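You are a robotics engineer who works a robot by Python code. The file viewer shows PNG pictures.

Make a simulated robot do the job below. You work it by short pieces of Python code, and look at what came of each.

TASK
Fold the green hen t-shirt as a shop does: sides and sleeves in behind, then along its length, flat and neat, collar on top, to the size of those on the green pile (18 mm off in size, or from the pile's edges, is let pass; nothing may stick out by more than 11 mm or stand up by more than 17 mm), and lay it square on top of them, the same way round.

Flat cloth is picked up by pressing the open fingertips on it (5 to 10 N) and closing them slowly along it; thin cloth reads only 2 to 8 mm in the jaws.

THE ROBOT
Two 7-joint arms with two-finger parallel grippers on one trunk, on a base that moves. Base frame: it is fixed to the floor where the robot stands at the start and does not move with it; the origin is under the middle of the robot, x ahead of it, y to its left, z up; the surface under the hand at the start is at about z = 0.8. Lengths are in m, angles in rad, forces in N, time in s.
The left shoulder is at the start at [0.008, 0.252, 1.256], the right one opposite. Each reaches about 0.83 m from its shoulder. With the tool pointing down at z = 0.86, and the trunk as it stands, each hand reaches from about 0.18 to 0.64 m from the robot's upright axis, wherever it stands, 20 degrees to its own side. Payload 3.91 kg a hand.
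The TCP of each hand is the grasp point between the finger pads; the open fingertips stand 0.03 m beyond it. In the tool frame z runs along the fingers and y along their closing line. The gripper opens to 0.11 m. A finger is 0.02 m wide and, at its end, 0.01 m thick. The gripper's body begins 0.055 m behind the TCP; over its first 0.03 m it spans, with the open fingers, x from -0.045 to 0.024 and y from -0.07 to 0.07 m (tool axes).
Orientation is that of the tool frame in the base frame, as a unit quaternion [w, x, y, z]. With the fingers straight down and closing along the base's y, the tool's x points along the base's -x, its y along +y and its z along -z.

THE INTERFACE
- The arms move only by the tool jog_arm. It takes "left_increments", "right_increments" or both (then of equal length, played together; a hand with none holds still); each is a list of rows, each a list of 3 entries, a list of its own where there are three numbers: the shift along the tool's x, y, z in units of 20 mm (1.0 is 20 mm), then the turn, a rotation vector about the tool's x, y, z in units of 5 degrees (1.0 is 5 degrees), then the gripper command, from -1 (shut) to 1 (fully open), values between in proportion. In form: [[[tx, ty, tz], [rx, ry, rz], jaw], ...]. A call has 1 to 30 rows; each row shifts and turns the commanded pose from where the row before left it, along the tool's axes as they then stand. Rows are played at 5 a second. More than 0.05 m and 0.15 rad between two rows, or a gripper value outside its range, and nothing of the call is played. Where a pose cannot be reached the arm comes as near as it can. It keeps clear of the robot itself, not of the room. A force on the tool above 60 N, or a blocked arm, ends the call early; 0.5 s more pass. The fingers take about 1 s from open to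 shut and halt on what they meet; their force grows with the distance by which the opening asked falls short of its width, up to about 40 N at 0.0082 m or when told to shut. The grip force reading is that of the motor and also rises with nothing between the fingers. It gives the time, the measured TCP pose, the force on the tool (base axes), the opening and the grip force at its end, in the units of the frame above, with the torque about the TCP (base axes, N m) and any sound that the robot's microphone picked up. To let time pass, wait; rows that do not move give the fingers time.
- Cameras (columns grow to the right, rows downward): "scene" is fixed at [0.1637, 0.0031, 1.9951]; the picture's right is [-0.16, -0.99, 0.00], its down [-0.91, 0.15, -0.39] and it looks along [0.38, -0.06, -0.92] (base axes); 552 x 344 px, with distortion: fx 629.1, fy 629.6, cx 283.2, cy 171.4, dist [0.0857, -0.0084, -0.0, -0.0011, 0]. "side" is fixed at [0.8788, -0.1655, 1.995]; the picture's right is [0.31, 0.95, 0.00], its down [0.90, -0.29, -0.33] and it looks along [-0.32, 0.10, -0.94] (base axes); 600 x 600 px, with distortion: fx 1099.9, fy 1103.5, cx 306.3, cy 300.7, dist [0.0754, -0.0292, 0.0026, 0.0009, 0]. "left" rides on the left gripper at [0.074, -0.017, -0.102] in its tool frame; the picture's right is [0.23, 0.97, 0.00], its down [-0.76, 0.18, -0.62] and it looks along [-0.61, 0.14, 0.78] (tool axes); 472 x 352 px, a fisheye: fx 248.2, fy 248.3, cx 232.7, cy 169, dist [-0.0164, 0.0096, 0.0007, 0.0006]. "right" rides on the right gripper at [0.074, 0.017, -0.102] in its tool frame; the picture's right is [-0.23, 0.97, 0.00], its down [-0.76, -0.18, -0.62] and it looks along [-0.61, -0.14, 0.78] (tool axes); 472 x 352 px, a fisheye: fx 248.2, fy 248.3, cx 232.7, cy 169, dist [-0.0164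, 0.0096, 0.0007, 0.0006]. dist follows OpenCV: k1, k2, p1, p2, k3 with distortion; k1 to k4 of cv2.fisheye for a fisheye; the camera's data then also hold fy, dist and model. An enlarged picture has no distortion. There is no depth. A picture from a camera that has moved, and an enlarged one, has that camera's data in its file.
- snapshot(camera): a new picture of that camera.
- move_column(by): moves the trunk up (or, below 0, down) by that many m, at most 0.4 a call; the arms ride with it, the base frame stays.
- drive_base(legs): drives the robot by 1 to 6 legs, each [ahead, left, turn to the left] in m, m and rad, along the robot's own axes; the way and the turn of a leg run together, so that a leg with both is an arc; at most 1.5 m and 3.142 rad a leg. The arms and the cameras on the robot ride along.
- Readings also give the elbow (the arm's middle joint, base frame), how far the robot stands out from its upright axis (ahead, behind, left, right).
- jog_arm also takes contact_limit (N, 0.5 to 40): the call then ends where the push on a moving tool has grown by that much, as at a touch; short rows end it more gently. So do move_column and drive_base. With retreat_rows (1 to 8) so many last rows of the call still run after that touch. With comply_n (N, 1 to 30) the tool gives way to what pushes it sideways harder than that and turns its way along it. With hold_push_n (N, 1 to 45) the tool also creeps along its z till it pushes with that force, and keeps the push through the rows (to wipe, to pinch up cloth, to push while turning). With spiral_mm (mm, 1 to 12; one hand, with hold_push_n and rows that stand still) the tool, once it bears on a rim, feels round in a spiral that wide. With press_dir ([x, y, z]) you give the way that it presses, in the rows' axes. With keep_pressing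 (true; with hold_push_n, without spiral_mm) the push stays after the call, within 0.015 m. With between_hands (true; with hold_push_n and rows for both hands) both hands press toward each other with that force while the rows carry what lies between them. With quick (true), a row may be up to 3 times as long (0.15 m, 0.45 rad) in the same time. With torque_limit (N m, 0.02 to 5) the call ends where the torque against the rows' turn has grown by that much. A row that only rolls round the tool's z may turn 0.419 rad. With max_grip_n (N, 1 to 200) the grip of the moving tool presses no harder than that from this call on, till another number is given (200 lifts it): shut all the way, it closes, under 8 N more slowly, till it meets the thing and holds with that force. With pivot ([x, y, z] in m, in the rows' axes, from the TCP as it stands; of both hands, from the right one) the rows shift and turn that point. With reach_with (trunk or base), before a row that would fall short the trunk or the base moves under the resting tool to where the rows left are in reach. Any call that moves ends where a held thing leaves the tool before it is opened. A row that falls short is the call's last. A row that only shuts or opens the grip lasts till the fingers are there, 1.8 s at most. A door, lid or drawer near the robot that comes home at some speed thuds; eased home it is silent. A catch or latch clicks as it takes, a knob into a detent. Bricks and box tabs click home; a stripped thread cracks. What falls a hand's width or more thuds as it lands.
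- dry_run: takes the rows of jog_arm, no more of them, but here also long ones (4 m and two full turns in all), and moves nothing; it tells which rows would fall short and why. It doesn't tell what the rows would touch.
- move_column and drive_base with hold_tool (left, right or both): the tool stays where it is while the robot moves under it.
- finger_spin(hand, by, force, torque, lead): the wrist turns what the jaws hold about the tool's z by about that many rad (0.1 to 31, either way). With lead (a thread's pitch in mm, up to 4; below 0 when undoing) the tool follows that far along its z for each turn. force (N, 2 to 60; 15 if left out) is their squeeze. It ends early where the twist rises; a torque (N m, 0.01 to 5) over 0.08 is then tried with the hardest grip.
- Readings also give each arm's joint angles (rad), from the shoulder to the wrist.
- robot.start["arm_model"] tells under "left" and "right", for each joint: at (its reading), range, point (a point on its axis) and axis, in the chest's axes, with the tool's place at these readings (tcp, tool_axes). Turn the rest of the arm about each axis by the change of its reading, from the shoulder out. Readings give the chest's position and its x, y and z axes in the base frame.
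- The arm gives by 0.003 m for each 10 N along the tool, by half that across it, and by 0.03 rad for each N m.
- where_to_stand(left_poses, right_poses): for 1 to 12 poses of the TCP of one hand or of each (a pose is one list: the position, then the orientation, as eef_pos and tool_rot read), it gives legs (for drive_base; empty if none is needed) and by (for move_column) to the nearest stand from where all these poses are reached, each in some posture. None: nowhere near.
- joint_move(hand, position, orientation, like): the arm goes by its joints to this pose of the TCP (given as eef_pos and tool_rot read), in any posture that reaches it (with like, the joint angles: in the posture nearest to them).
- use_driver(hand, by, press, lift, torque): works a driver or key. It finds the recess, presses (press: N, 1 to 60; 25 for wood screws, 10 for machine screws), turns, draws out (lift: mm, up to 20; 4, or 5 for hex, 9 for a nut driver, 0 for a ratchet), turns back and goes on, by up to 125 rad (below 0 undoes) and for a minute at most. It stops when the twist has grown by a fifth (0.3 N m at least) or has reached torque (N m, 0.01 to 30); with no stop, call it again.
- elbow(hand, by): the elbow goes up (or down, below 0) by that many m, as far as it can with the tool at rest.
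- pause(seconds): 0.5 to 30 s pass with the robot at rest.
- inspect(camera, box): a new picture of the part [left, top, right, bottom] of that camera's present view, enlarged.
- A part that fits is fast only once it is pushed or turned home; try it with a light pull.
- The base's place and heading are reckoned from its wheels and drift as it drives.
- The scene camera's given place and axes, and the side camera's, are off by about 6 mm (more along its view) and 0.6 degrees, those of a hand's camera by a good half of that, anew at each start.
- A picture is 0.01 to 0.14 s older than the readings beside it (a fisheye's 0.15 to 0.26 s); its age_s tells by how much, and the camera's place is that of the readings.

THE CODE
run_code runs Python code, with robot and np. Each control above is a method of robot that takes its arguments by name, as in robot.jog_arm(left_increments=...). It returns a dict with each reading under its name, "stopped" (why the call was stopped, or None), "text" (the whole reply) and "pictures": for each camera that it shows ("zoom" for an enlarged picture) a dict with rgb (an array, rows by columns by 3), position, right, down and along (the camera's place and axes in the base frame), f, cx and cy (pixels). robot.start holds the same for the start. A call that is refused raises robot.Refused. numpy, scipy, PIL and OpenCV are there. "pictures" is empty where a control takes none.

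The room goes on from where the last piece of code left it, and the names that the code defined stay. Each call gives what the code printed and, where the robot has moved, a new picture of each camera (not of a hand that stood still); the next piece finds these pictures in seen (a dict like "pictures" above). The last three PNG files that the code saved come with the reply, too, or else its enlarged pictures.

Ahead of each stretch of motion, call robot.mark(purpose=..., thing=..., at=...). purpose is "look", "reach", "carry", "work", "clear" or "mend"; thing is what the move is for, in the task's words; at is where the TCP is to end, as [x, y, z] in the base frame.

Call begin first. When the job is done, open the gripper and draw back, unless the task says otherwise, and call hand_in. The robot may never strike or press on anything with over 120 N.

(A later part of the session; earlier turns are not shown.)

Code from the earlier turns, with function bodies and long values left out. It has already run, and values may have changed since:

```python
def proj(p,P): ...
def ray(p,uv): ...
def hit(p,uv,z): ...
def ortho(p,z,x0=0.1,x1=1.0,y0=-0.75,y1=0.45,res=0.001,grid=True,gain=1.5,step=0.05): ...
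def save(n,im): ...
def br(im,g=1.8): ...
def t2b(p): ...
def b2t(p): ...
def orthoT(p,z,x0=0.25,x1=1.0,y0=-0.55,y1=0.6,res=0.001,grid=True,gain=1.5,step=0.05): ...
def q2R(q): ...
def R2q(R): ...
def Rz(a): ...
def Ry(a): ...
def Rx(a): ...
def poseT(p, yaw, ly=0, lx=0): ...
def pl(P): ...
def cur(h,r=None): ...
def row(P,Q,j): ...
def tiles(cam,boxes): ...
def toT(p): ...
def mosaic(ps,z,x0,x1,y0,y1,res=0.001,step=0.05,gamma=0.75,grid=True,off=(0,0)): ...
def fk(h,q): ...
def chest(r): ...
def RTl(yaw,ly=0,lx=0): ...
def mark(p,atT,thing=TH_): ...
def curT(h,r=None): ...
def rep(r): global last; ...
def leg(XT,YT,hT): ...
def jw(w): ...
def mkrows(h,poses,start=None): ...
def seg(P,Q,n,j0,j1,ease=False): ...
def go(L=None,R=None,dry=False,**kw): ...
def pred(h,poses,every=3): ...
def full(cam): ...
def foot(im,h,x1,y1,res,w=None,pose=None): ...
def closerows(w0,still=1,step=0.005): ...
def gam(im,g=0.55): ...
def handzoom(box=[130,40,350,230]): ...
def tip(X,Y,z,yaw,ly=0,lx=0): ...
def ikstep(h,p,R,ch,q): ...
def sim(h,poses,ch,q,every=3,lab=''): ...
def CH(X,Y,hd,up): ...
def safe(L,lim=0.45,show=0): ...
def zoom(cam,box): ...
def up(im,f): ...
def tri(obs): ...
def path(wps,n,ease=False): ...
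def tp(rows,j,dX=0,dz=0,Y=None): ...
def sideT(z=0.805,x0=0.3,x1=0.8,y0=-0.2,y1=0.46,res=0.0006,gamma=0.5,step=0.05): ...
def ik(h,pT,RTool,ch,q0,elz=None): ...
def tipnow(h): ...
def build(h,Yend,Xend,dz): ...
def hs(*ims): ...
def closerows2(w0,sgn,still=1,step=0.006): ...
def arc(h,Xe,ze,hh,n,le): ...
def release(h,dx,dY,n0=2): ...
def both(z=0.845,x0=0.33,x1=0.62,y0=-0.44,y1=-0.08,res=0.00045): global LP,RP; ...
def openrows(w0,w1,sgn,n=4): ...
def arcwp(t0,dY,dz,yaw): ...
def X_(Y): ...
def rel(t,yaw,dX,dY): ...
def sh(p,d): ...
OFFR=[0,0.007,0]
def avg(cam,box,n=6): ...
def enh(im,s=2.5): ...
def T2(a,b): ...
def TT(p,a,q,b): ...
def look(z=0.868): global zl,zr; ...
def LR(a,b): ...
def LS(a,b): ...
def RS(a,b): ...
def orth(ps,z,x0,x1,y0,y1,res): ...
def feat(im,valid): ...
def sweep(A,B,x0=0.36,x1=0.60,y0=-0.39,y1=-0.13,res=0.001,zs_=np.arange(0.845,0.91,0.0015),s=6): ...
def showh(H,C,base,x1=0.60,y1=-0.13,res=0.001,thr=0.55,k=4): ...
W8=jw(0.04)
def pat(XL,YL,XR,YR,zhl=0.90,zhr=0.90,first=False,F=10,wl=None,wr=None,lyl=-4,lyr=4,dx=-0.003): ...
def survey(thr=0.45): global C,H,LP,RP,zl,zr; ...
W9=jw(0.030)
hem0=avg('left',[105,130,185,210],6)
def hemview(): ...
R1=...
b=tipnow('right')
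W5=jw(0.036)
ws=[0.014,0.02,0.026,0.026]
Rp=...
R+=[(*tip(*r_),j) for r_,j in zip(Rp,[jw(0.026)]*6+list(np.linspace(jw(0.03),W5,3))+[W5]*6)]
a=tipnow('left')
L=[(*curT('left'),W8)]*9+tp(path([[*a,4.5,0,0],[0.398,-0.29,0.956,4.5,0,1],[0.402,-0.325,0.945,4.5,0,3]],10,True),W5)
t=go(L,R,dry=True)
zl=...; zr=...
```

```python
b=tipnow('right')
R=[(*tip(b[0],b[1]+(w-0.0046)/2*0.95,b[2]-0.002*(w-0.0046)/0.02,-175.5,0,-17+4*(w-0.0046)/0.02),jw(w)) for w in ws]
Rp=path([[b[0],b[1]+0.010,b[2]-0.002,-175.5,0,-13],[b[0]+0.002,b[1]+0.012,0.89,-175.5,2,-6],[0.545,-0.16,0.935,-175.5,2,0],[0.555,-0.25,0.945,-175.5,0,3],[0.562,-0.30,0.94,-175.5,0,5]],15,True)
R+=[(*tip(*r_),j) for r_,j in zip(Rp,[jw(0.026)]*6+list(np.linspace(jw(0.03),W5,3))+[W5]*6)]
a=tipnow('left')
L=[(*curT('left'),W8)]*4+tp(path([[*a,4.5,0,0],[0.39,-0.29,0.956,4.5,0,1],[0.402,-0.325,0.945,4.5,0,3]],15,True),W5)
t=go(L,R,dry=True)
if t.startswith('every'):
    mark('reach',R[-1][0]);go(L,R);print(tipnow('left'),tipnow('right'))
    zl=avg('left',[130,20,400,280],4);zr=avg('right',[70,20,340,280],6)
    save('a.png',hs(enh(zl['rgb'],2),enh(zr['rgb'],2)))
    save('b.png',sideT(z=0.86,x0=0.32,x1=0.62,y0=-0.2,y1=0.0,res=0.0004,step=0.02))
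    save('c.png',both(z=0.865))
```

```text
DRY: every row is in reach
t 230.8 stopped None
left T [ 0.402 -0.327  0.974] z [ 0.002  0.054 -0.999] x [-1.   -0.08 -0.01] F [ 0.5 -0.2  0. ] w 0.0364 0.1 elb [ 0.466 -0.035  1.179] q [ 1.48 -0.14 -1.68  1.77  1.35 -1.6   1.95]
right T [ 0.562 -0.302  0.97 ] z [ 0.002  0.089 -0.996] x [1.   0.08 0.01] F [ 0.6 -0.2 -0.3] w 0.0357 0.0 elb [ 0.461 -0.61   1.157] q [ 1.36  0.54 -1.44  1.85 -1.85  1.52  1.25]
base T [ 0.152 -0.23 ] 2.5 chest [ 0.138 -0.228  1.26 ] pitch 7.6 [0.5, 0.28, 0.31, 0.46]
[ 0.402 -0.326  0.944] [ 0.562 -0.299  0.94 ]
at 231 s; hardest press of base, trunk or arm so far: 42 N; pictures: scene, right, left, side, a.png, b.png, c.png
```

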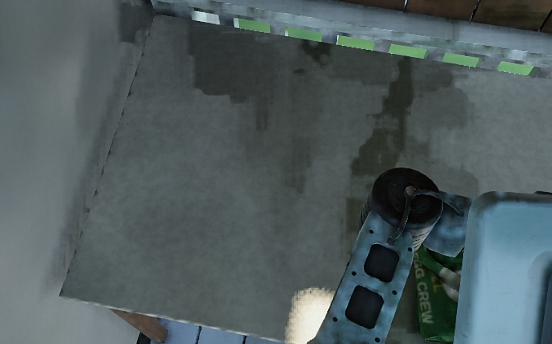

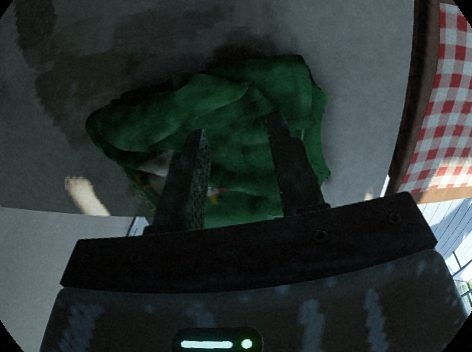

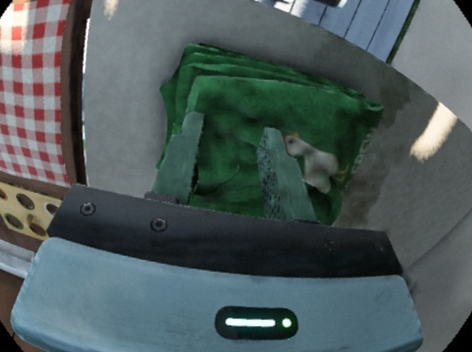

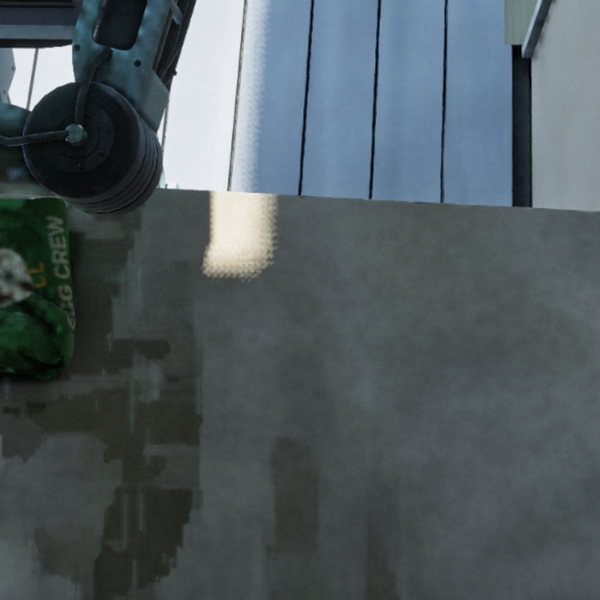

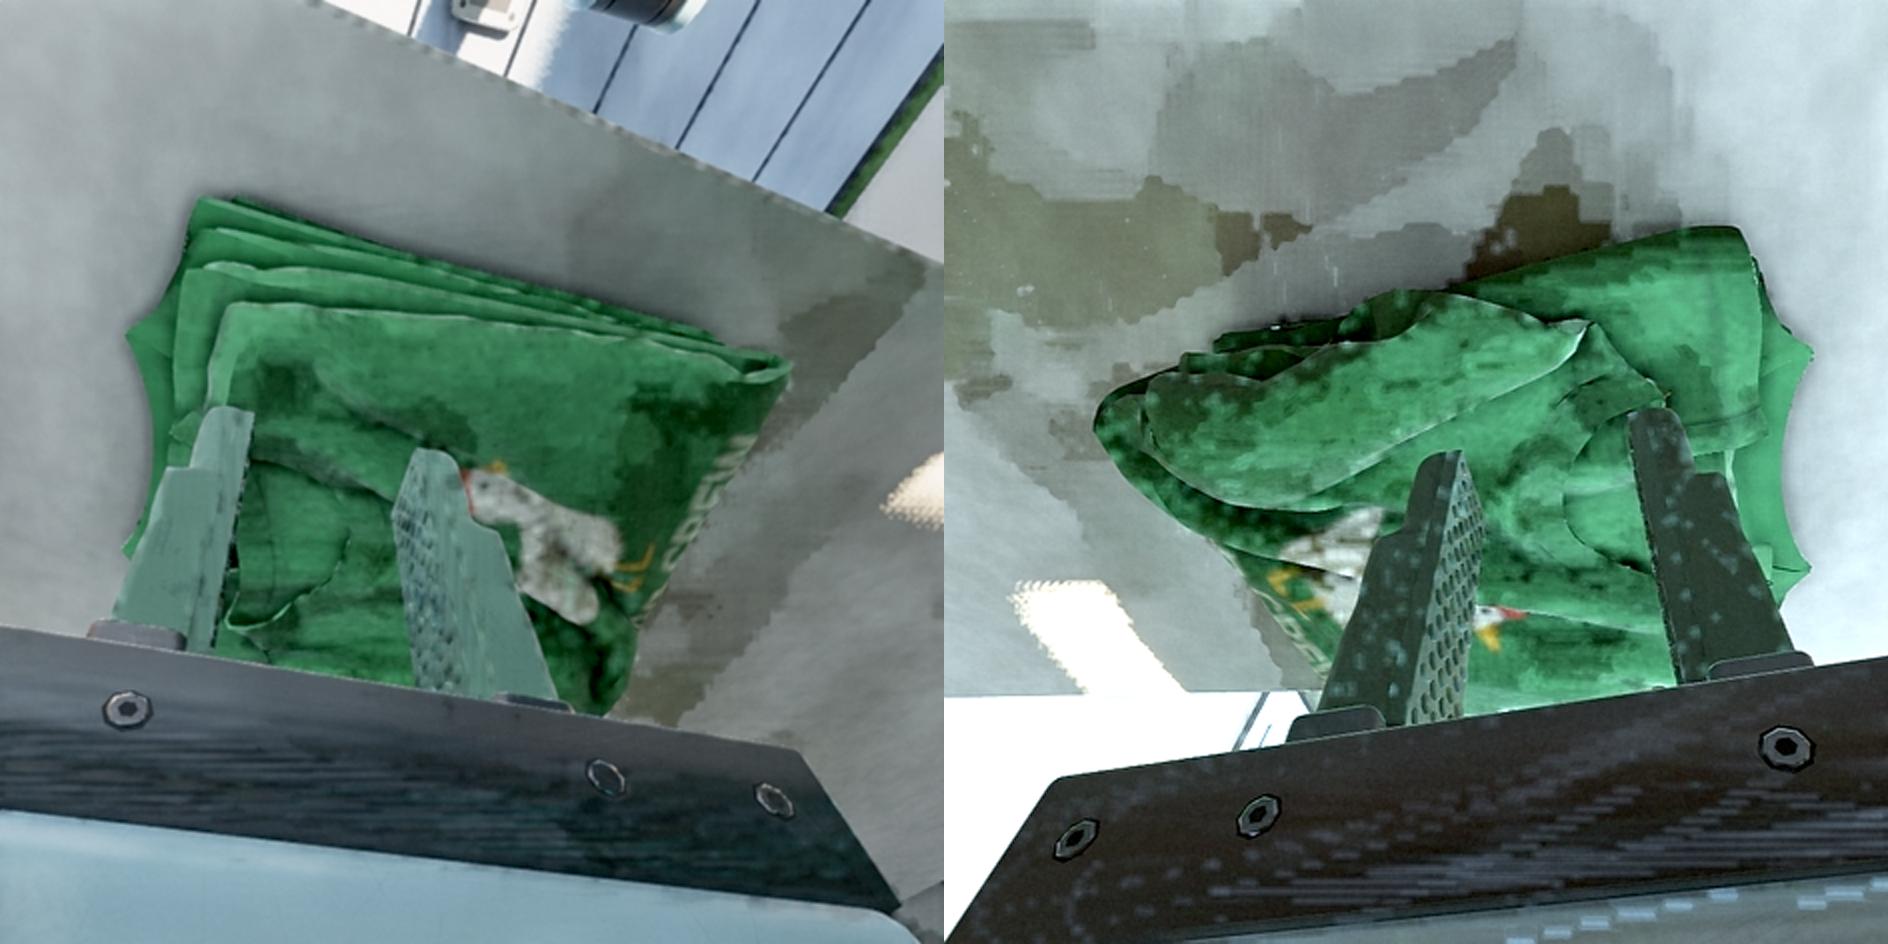

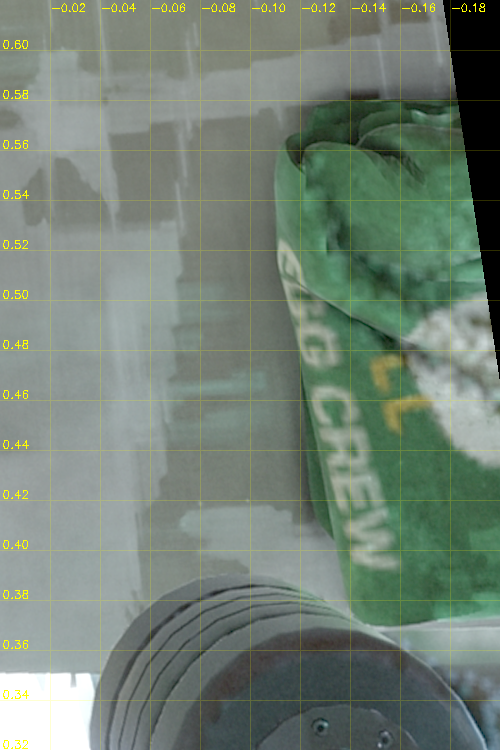

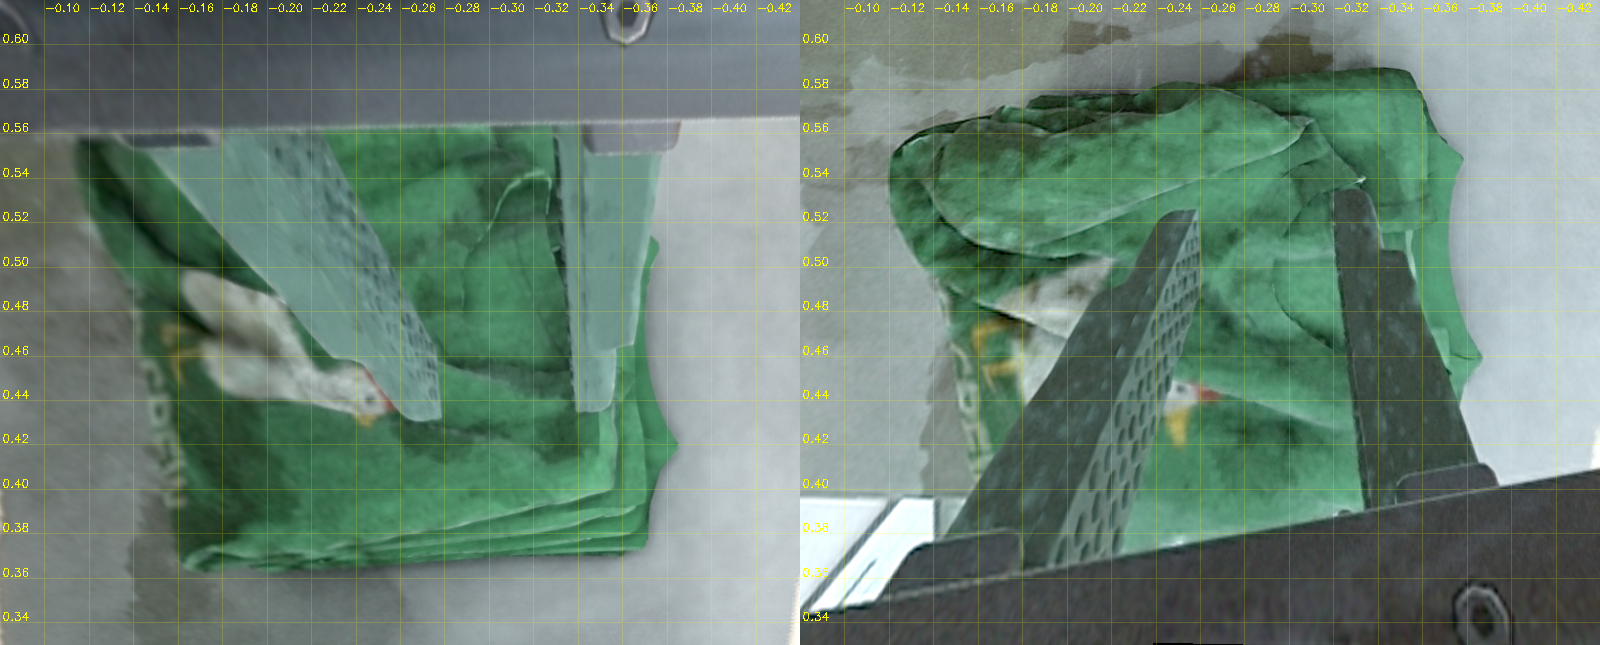

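```python
zl=avg('left',[155,60,275,180],6);zr=avg('right',[200,45,330,175],10)
save('a.png',enh(zl['rgb'],2.4));save('b.png',enh(zr['rgb'],2.4))
zl3=avg('left',[170,120,280,230],6);save('c.png',enh(zl3['rgb'],2))
```

```text
at 231 s; hardest press of base, trunk or arm so far: 42 N; pictures: a.png, b.png, c.png
```

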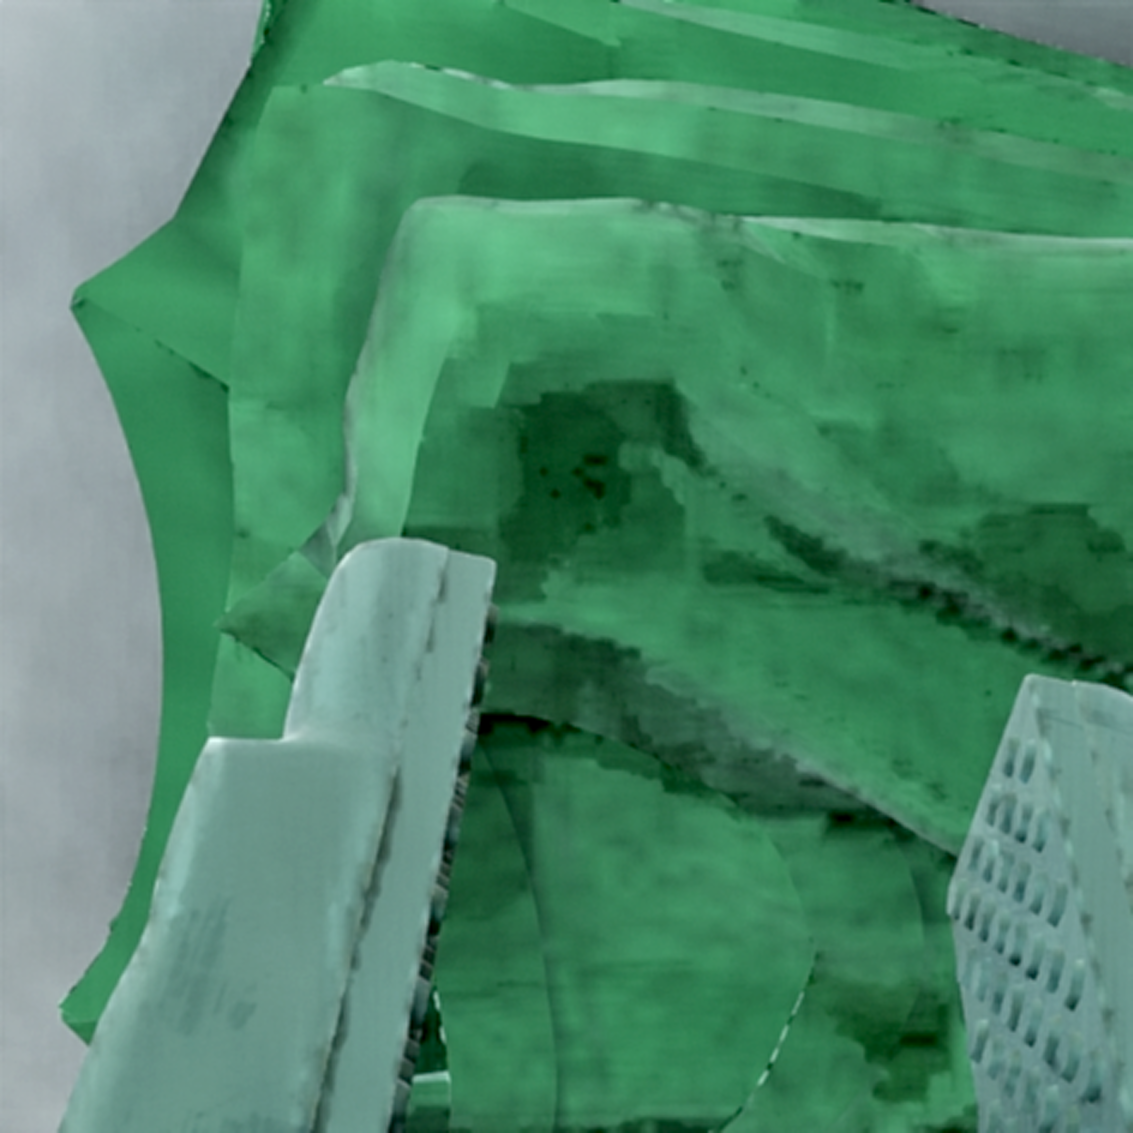

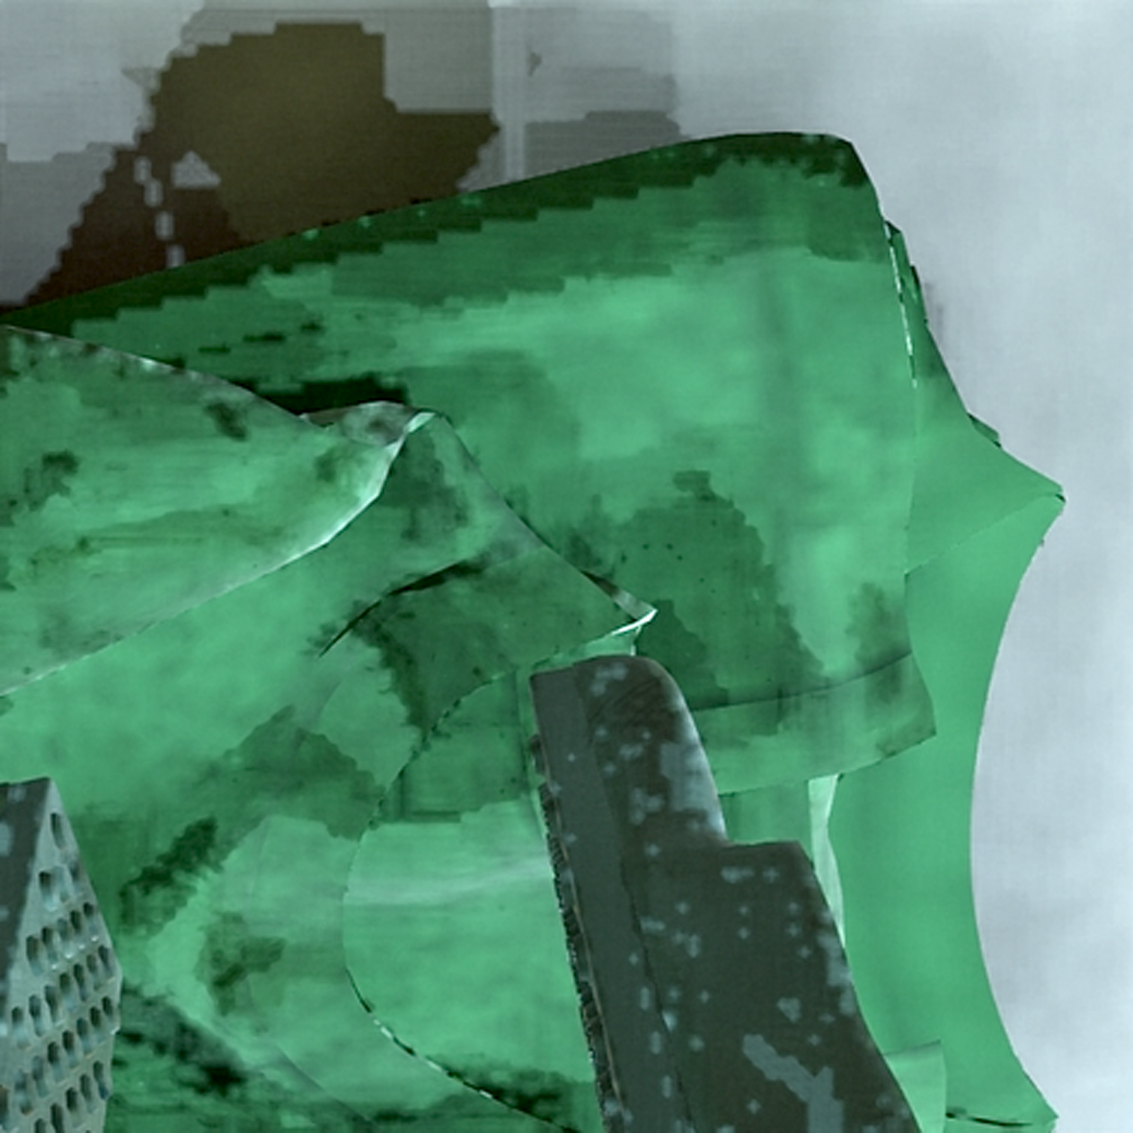

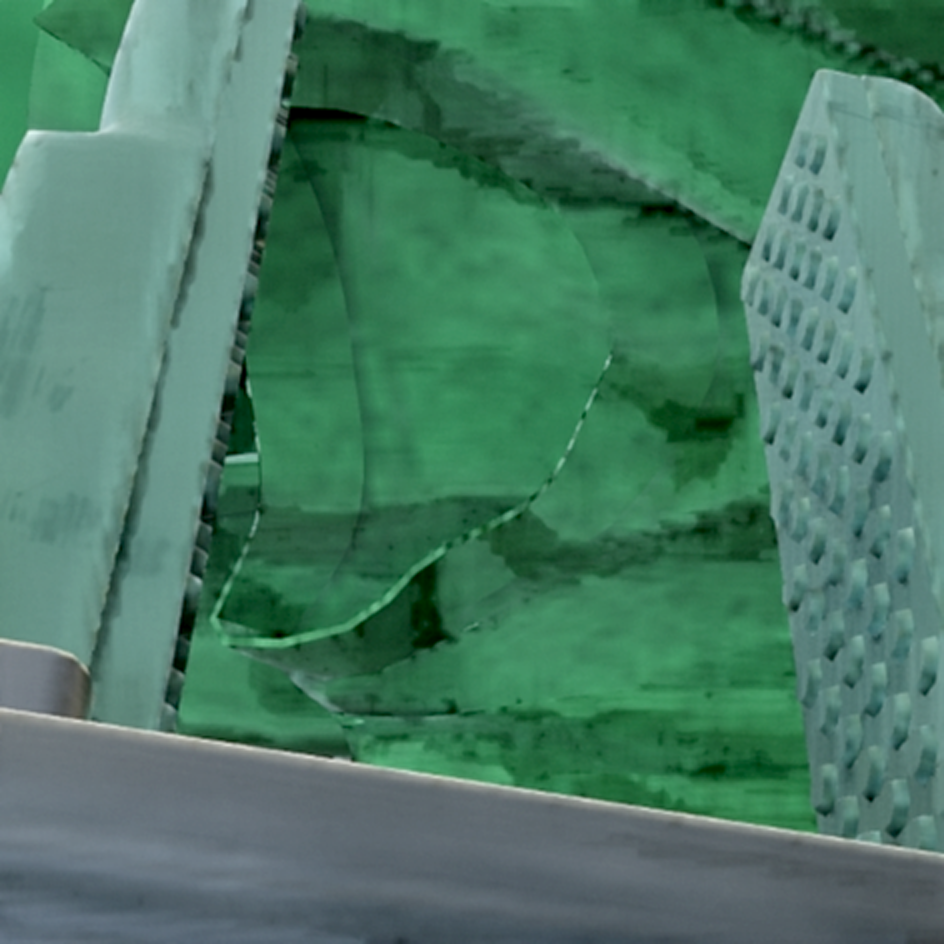

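```python
ZR=sh(zr,OFFR)
print('far neck',tri([(zl3,np.array((222,632))/2),(ZR,np.array((655,612))/2.4)]))
print('far corner',tri([(zl3,np.array((345,718))/2),(ZR,np.array((432,412))/2.4)]))
print('far seam',tri([(zl3,np.array((295,675))/2),(ZR,np.array((535,535))/2.4)]))
def onz(p,uv,z,s):
    d=ray(p,[np.array(uv)/s])[0];O=np.array(p['position']);return b2t(O+d*(z-O[2])/d[2]).round(3)
for n,uv in[('corner',(432,412)),('fold end',(300,415)),('seam',(535,535)),('neck',(655,612)),('edge',(0,325))]:print('R',n,onz(zr,uv,0.868,2.4))
for n,uv in[('hem corner',(850,142)),('hem',(915,400)),('hem flap',(935,735)),('hem side',(300,235))]:print('R',n,onz(zr,uv,0.85,2.4))
for n,uv in[('corner',(415,205)),('edge',(350,400)),('seam',(340,520)),('neck',(220,625)),('side',(740,218))]:print('L',n,onz(zl,uv,0.868,2.4))
for n,uv in[('hem corner',(275,88)),('hem',(232,400)),('hem flap',(208,735)),('side',(640,82))]:print('L',n,onz(zl,uv,0.85,2.4))
print('pile necks',onz(zl,(72,303),0.838,2.4),onz(zr,(1063,498),0.838,2.4))
```

```text
far neck (array([ 0.54 , -0.326,  0.866]), [0.001, 0.001])
far corner (array([ 0.563, -0.303,  0.857]), [0.0009, 0.0009])
far seam (array([ 0.55 , -0.314,  0.863]), [0.0008, 0.0008])
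R corner [ 0.567 -0.311  0.868]
R fold end [ 0.568 -0.297  0.868]
R seam [ 0.552 -0.321  0.868]
R neck [ 0.541 -0.334  0.868]
R edge [ 0.582 -0.266  0.868]
R hem corner [ 0.584 -0.357  0.85 ]
R hem [ 0.556 -0.365  0.85 ]
R hem flap [ 0.512 -0.37   0.85 ]
R hem side [ 0.582 -0.298  0.85 ]
L corner [ 0.4   -0.355  0.868]
L edge [ 0.421 -0.357  0.868]
L seam [ 0.434 -0.356  0.868]
L neck [ 0.449 -0.365  0.868]
L side [ 0.392 -0.325  0.868]
L hem corner [ 0.399 -0.37   0.85 ]
L hem [ 0.432 -0.369  0.85 ]
L hem flap [ 0.475 -0.365  0.85 ]
L side [ 0.388 -0.336  0.85 ]
pile necks [ 0.431 -0.389  0.838] [ 0.537 -0.386  0.838]
at 231 s; hardest press of base, trunk or arm so far: 42 N; pictures: none, as the robot has not moved
```

```python
a=tipnow('left');b=tipnow('right')
L=tp(path([[*a,4.5,0,3],[0.408,-0.351,0.895,4.5,0,3],[0.408,-0.351,0.857,4.5,0,3]],9,True),W9)
R=tp(path([[*b,-175.5,0,5],[0.558,-0.313,0.89,-175.5,0,5],[0.558,-0.312,0.8525,-175.5,0,5]],9,True),W5)
t=go(L,R,dry=True)
if t.startswith('every'):
    mark('reach',L[-1][0]);go(L,R);print(tipnow('left'),tipnow('right'))
    zl=avg('left',[140,50,320,230],4);zr=avg('right',[150,50,330,230],6)
    save('a.png',hs(enh(zl['rgb'],2),enh(zr['rgb'],2)))
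```

```text
DRY: every row is in reach
t 233.0 stopped None
left T [ 0.409 -0.352  0.887] z [ 0.     0.053 -0.999] x [-1.   -0.08 -0.  ] F [ 0.6 -0.2  0.4] w 0.0304 0.1 elb [ 0.446 -0.063  1.137] q [ 1.35 -0.22 -1.82  1.54  1.23 -1.46  1.87]
right T [ 0.557 -0.315  0.882] z [ 0.003  0.087 -0.996] x [1.   0.08 0.01] F [ 0.2 -0.2 -0.1] w 0.0357 0.0 elb [ 0.442 -0.614  1.118] q [ 1.23  0.55 -1.51  1.77 -1.99  1.38  1.19]
base T [ 0.152 -0.23 ] 2.5 chest [ 0.139 -0.228  1.259] pitch 7.7 [0.5, 0.28, 0.32, 0.46]
[ 0.409 -0.35   0.857] [ 0.558 -0.313  0.852]
at 233 s; hardest press of base, trunk or arm so far: 42 N; pictures: scene, right, left, side, a.png
```

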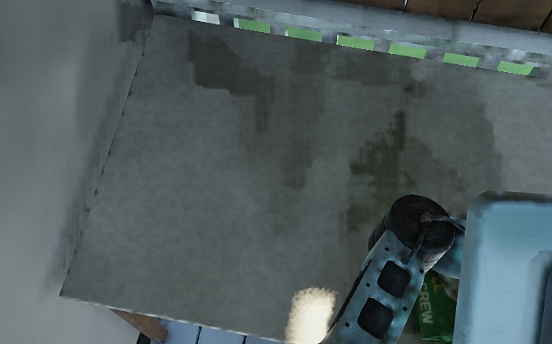

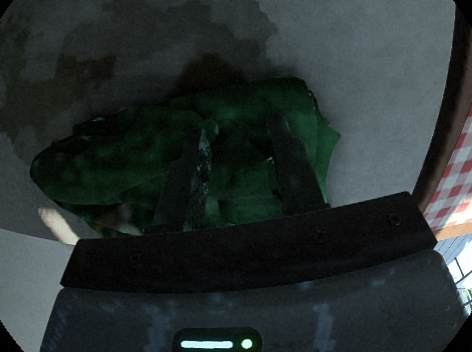

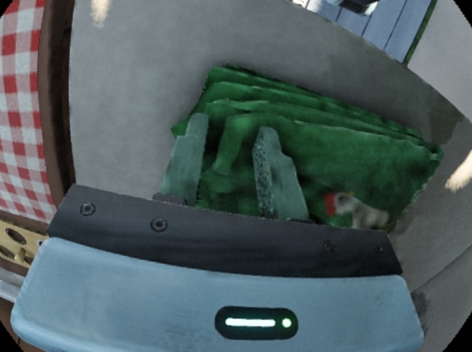

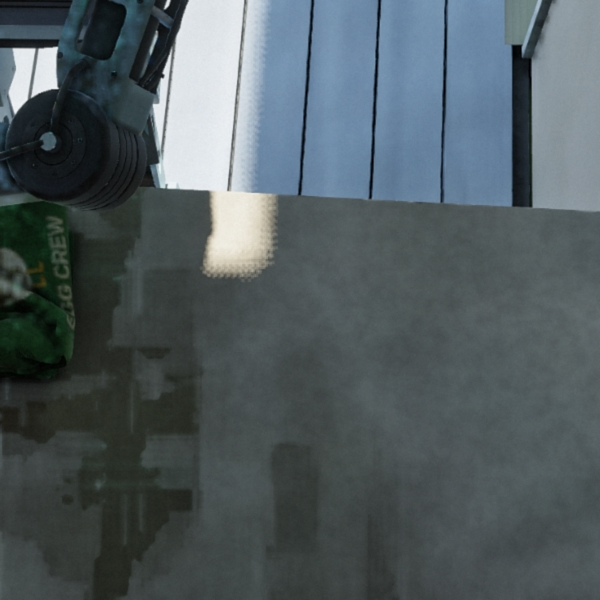

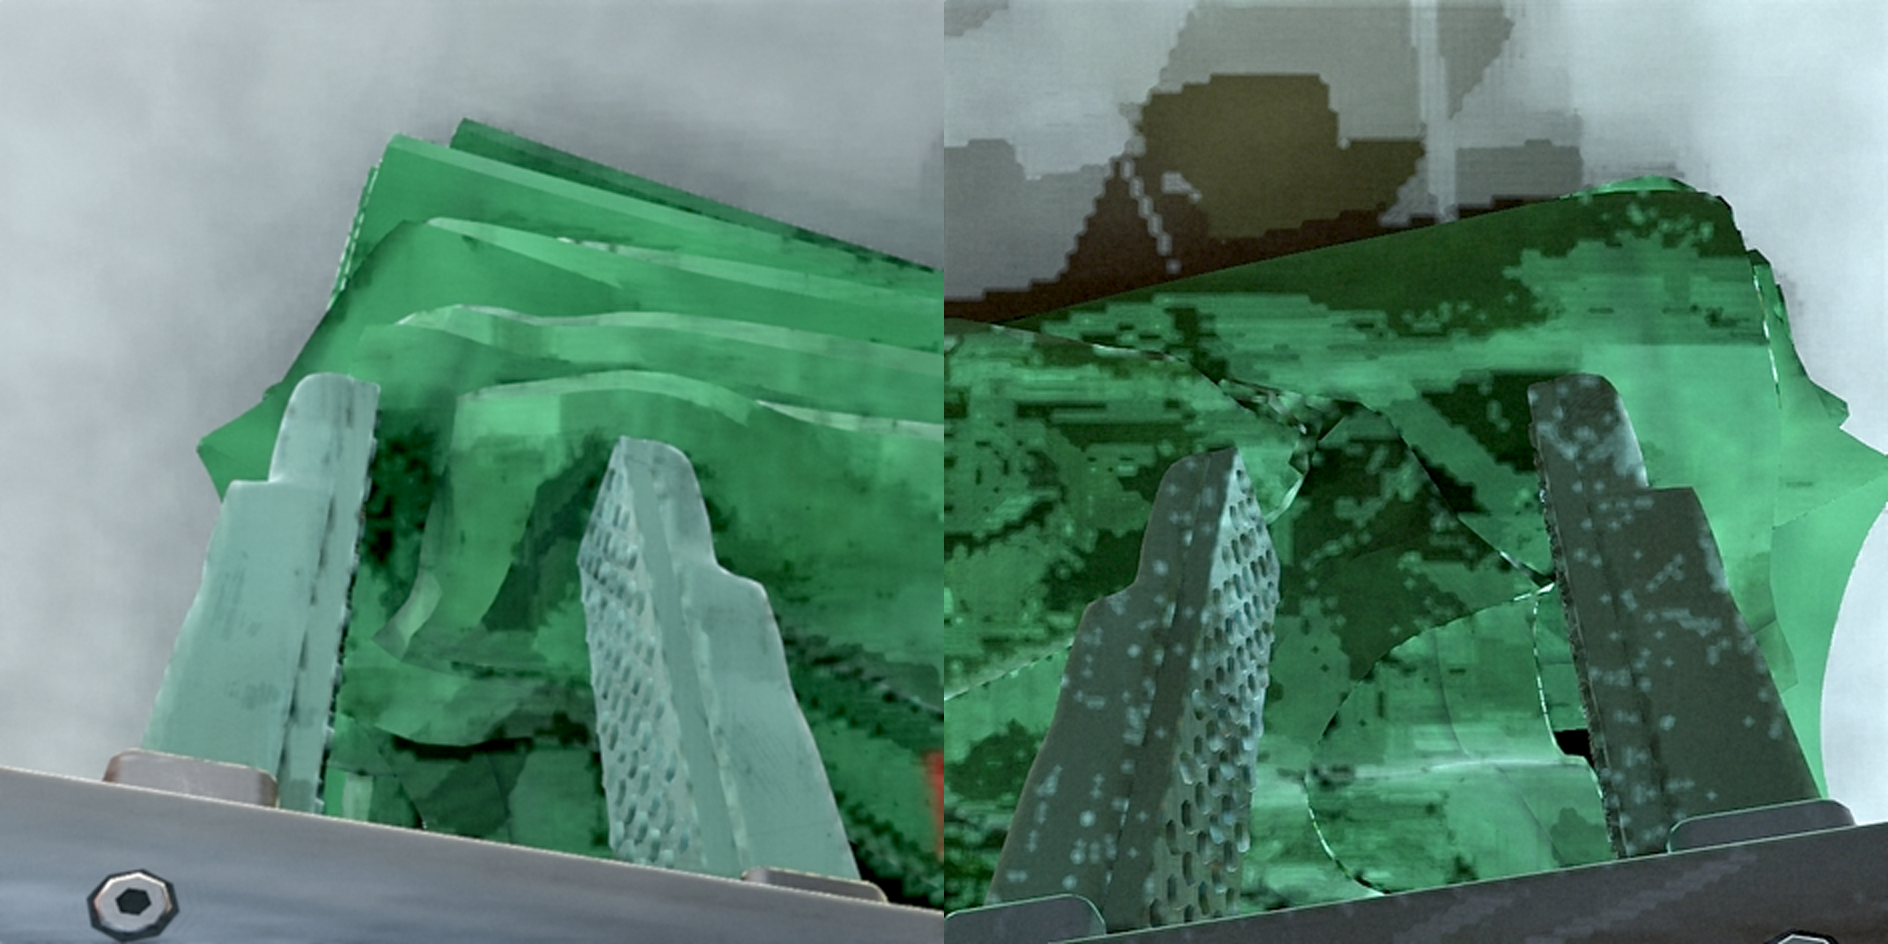

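```python
a=tipnow('left');b=tipnow('right')
wl=[0.026,0.022,0.018,0.014,0,0,0,0,0];wr=[0.030,0.025,0.019,0.014,0,0,0,0,0]
L=[(*tip(a[0],a[1]+0.008*(0.030-max(w,0.004))/0.026,0.8565,4.5,0,3),jw(w)) for w in wl]
R=[(*tip(b[0],b[1]+0.010*(0.036-max(w,0.004))/0.032,0.852,-175.5,0,5),jw(w)) for w in wr]
mark('reach',L[-1][0]);go(L,R);print(tipnow('left'),tipnow('right'))
zl=avg('left',[140,50,320,230],4);zr=avg('right',[150,50,330,230],6)
save('a.png',hs(enh(zl['rgb'],2),enh(zr['rgb'],2)))
```

```text
t 234.8 stopped None
left T [ 0.408 -0.344  0.887] z [-0.     0.055 -0.998] x [-1.   -0.08 -0.  ] F [ 0.4 -0.1  1.2] w 0.0024 40.2 elb [ 0.448 -0.054  1.137] q [ 1.35 -0.2  -1.82  1.57  1.22 -1.46  1.87]
right T [ 0.558 -0.305  0.882] z [-0.006  0.083 -0.997] x [1.   0.08 0.  ] F [ 0.1 -0.6  0.2] w 0.0018 40.2 elb [ 0.446 -0.605  1.116] q [ 1.23  0.52 -1.51  1.74 -1.99  1.39  1.2 ]
base T [ 0.152 -0.23 ] 2.5 chest [ 0.139 -0.228  1.259] pitch 7.7 [0.5, 0.28, 0.32, 0.45]
[ 0.409 -0.343  0.857] [ 0.557 -0.302  0.852]
at 235 s; hardest press of base, trunk or arm so far: 42 N; pictures: scene, right, left, side, a.png
```

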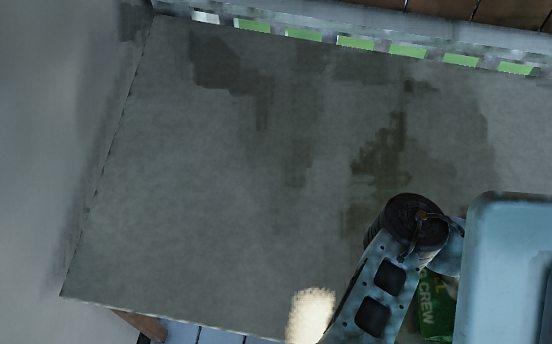

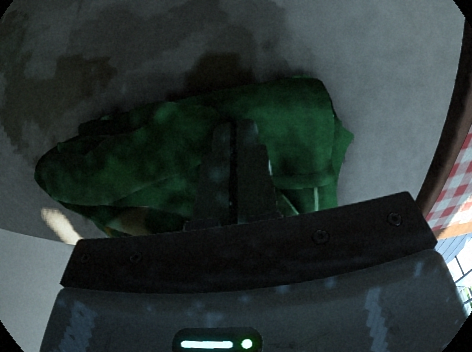

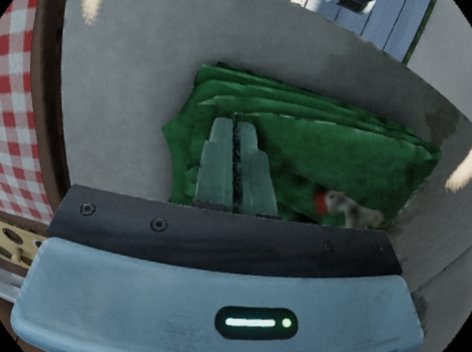

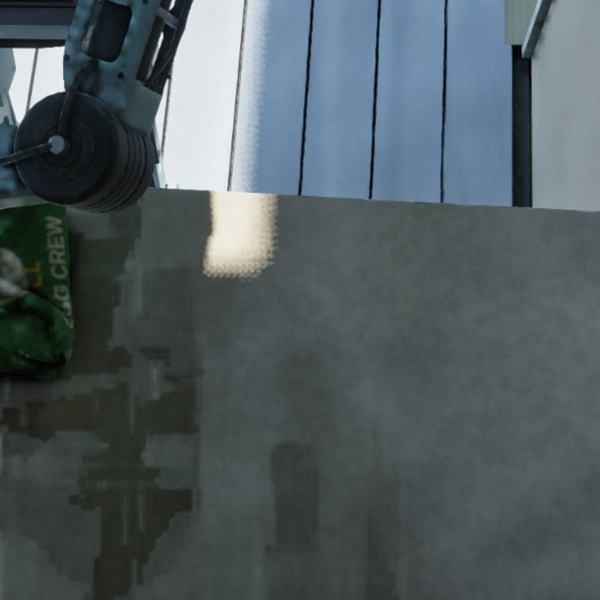

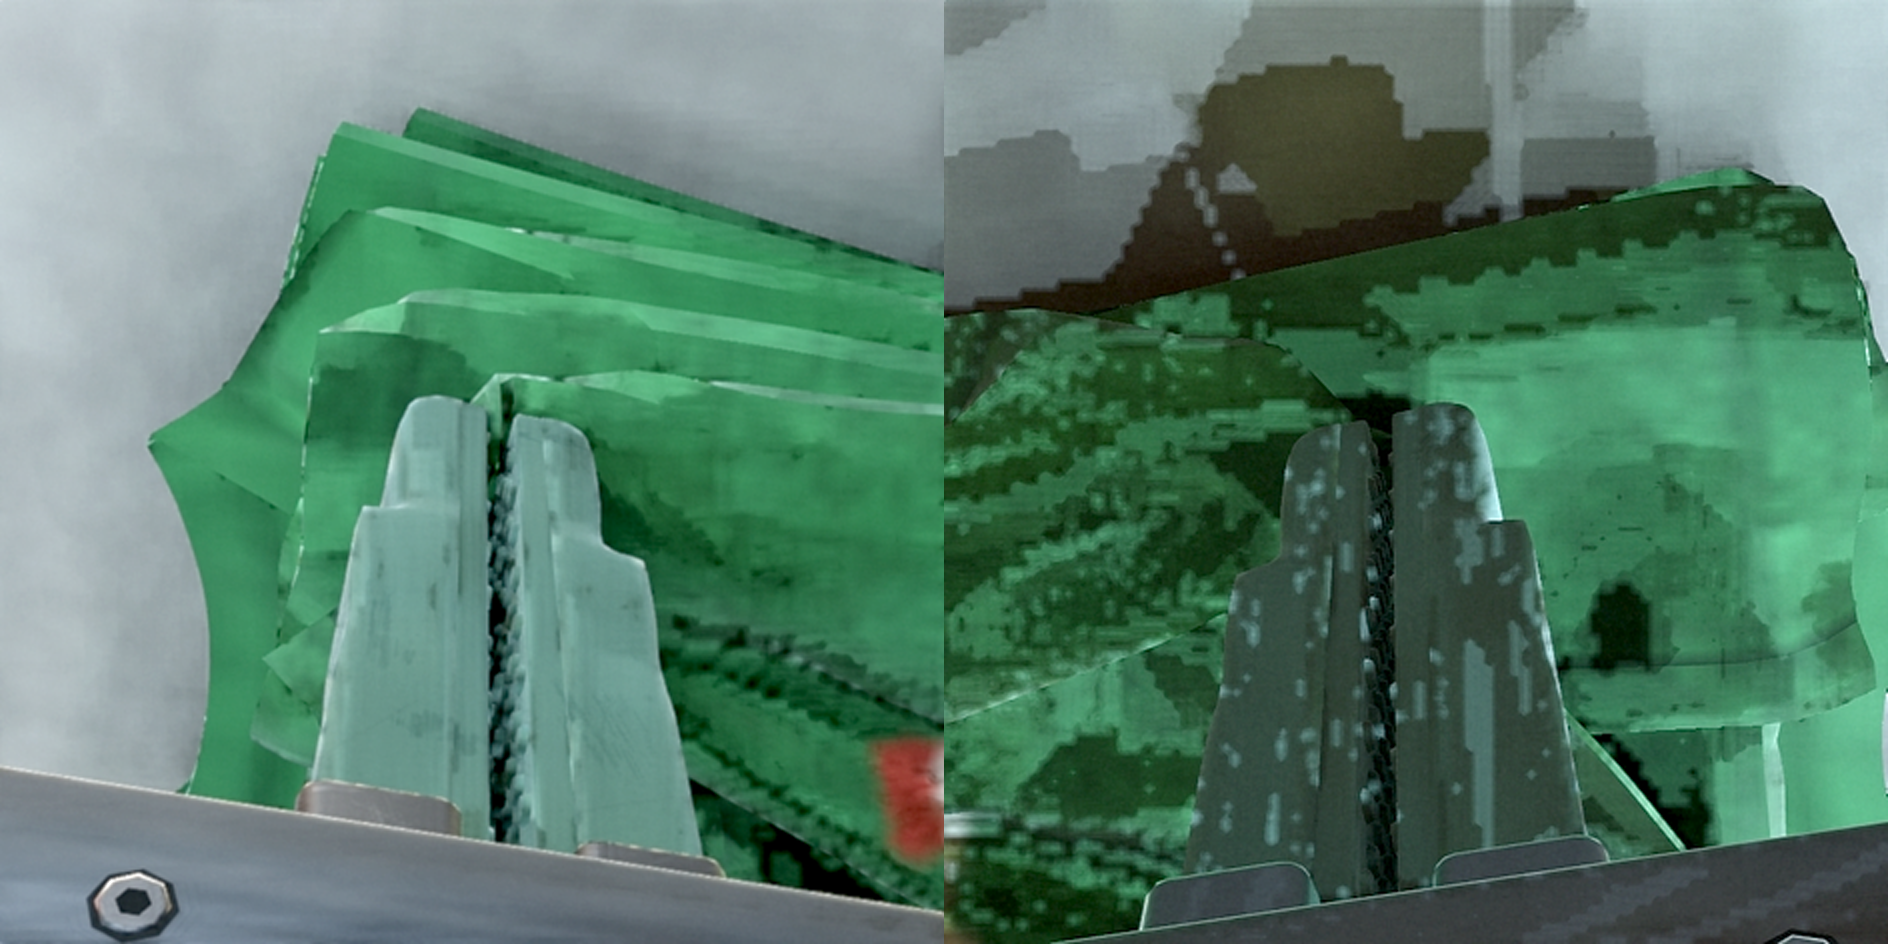

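```python
a=tipnow('left');b=tipnow('right')
L=tp(path([[*a,4.5,0,3],[0.406,-0.343,0.874,4.5,0,3],[0.398,-0.346,0.881,4.5,0,4],[0.392,-0.348,0.879,4.5,0,5]],12,True),-1)
R=tp(path([[*b,-175.5,0,5],[0.558,-0.306,0.870,-175.5,0,7],[0.560,-0.323,0.878,-175.5,0,11],[0.561,-0.337,0.876,-175.5,0,15]],12,True),-1)
t=go(L,R,dry=True)
if t.startswith('every'):
    mark('work',L[-1][0]);go(L,R);look()
    save('c.png',both(z=0.865))
```

```text
DRY: every row is in reach
t 237.5 stopped None
left T [ 0.392 -0.35   0.908] z [-0.004  0.081 -0.997] x [-1.   -0.08 -0.  ] F [ 0.9  0.2 -0.1] w 0.0024 40.1 elb [ 0.448 -0.065  1.144] q [ 1.37 -0.23 -1.79  1.61  1.26 -1.53  1.92]
right T [ 0.562 -0.345  0.905] z [ 0.     0.26  -0.966] x [1.   0.07 0.02] F [-0.1  0.1  0. ] w 0.0018 39.8 elb [ 0.416 -0.664  1.125] q [ 1.19  0.72 -1.41  1.85 -1.89  1.25  1.07]
base T [ 0.152 -0.23 ] 2.5 chest [ 0.139 -0.228  1.259] pitch 7.7 [0.5, 0.28, 0.32, 0.52]
[ 0.392 -0.347  0.878] [ 0.562 -0.337  0.876]
at 241 s; hardest press of base, trunk or arm so far: 42 N; pictures: scene, right, left, side, a.png, b.png, c.png
```

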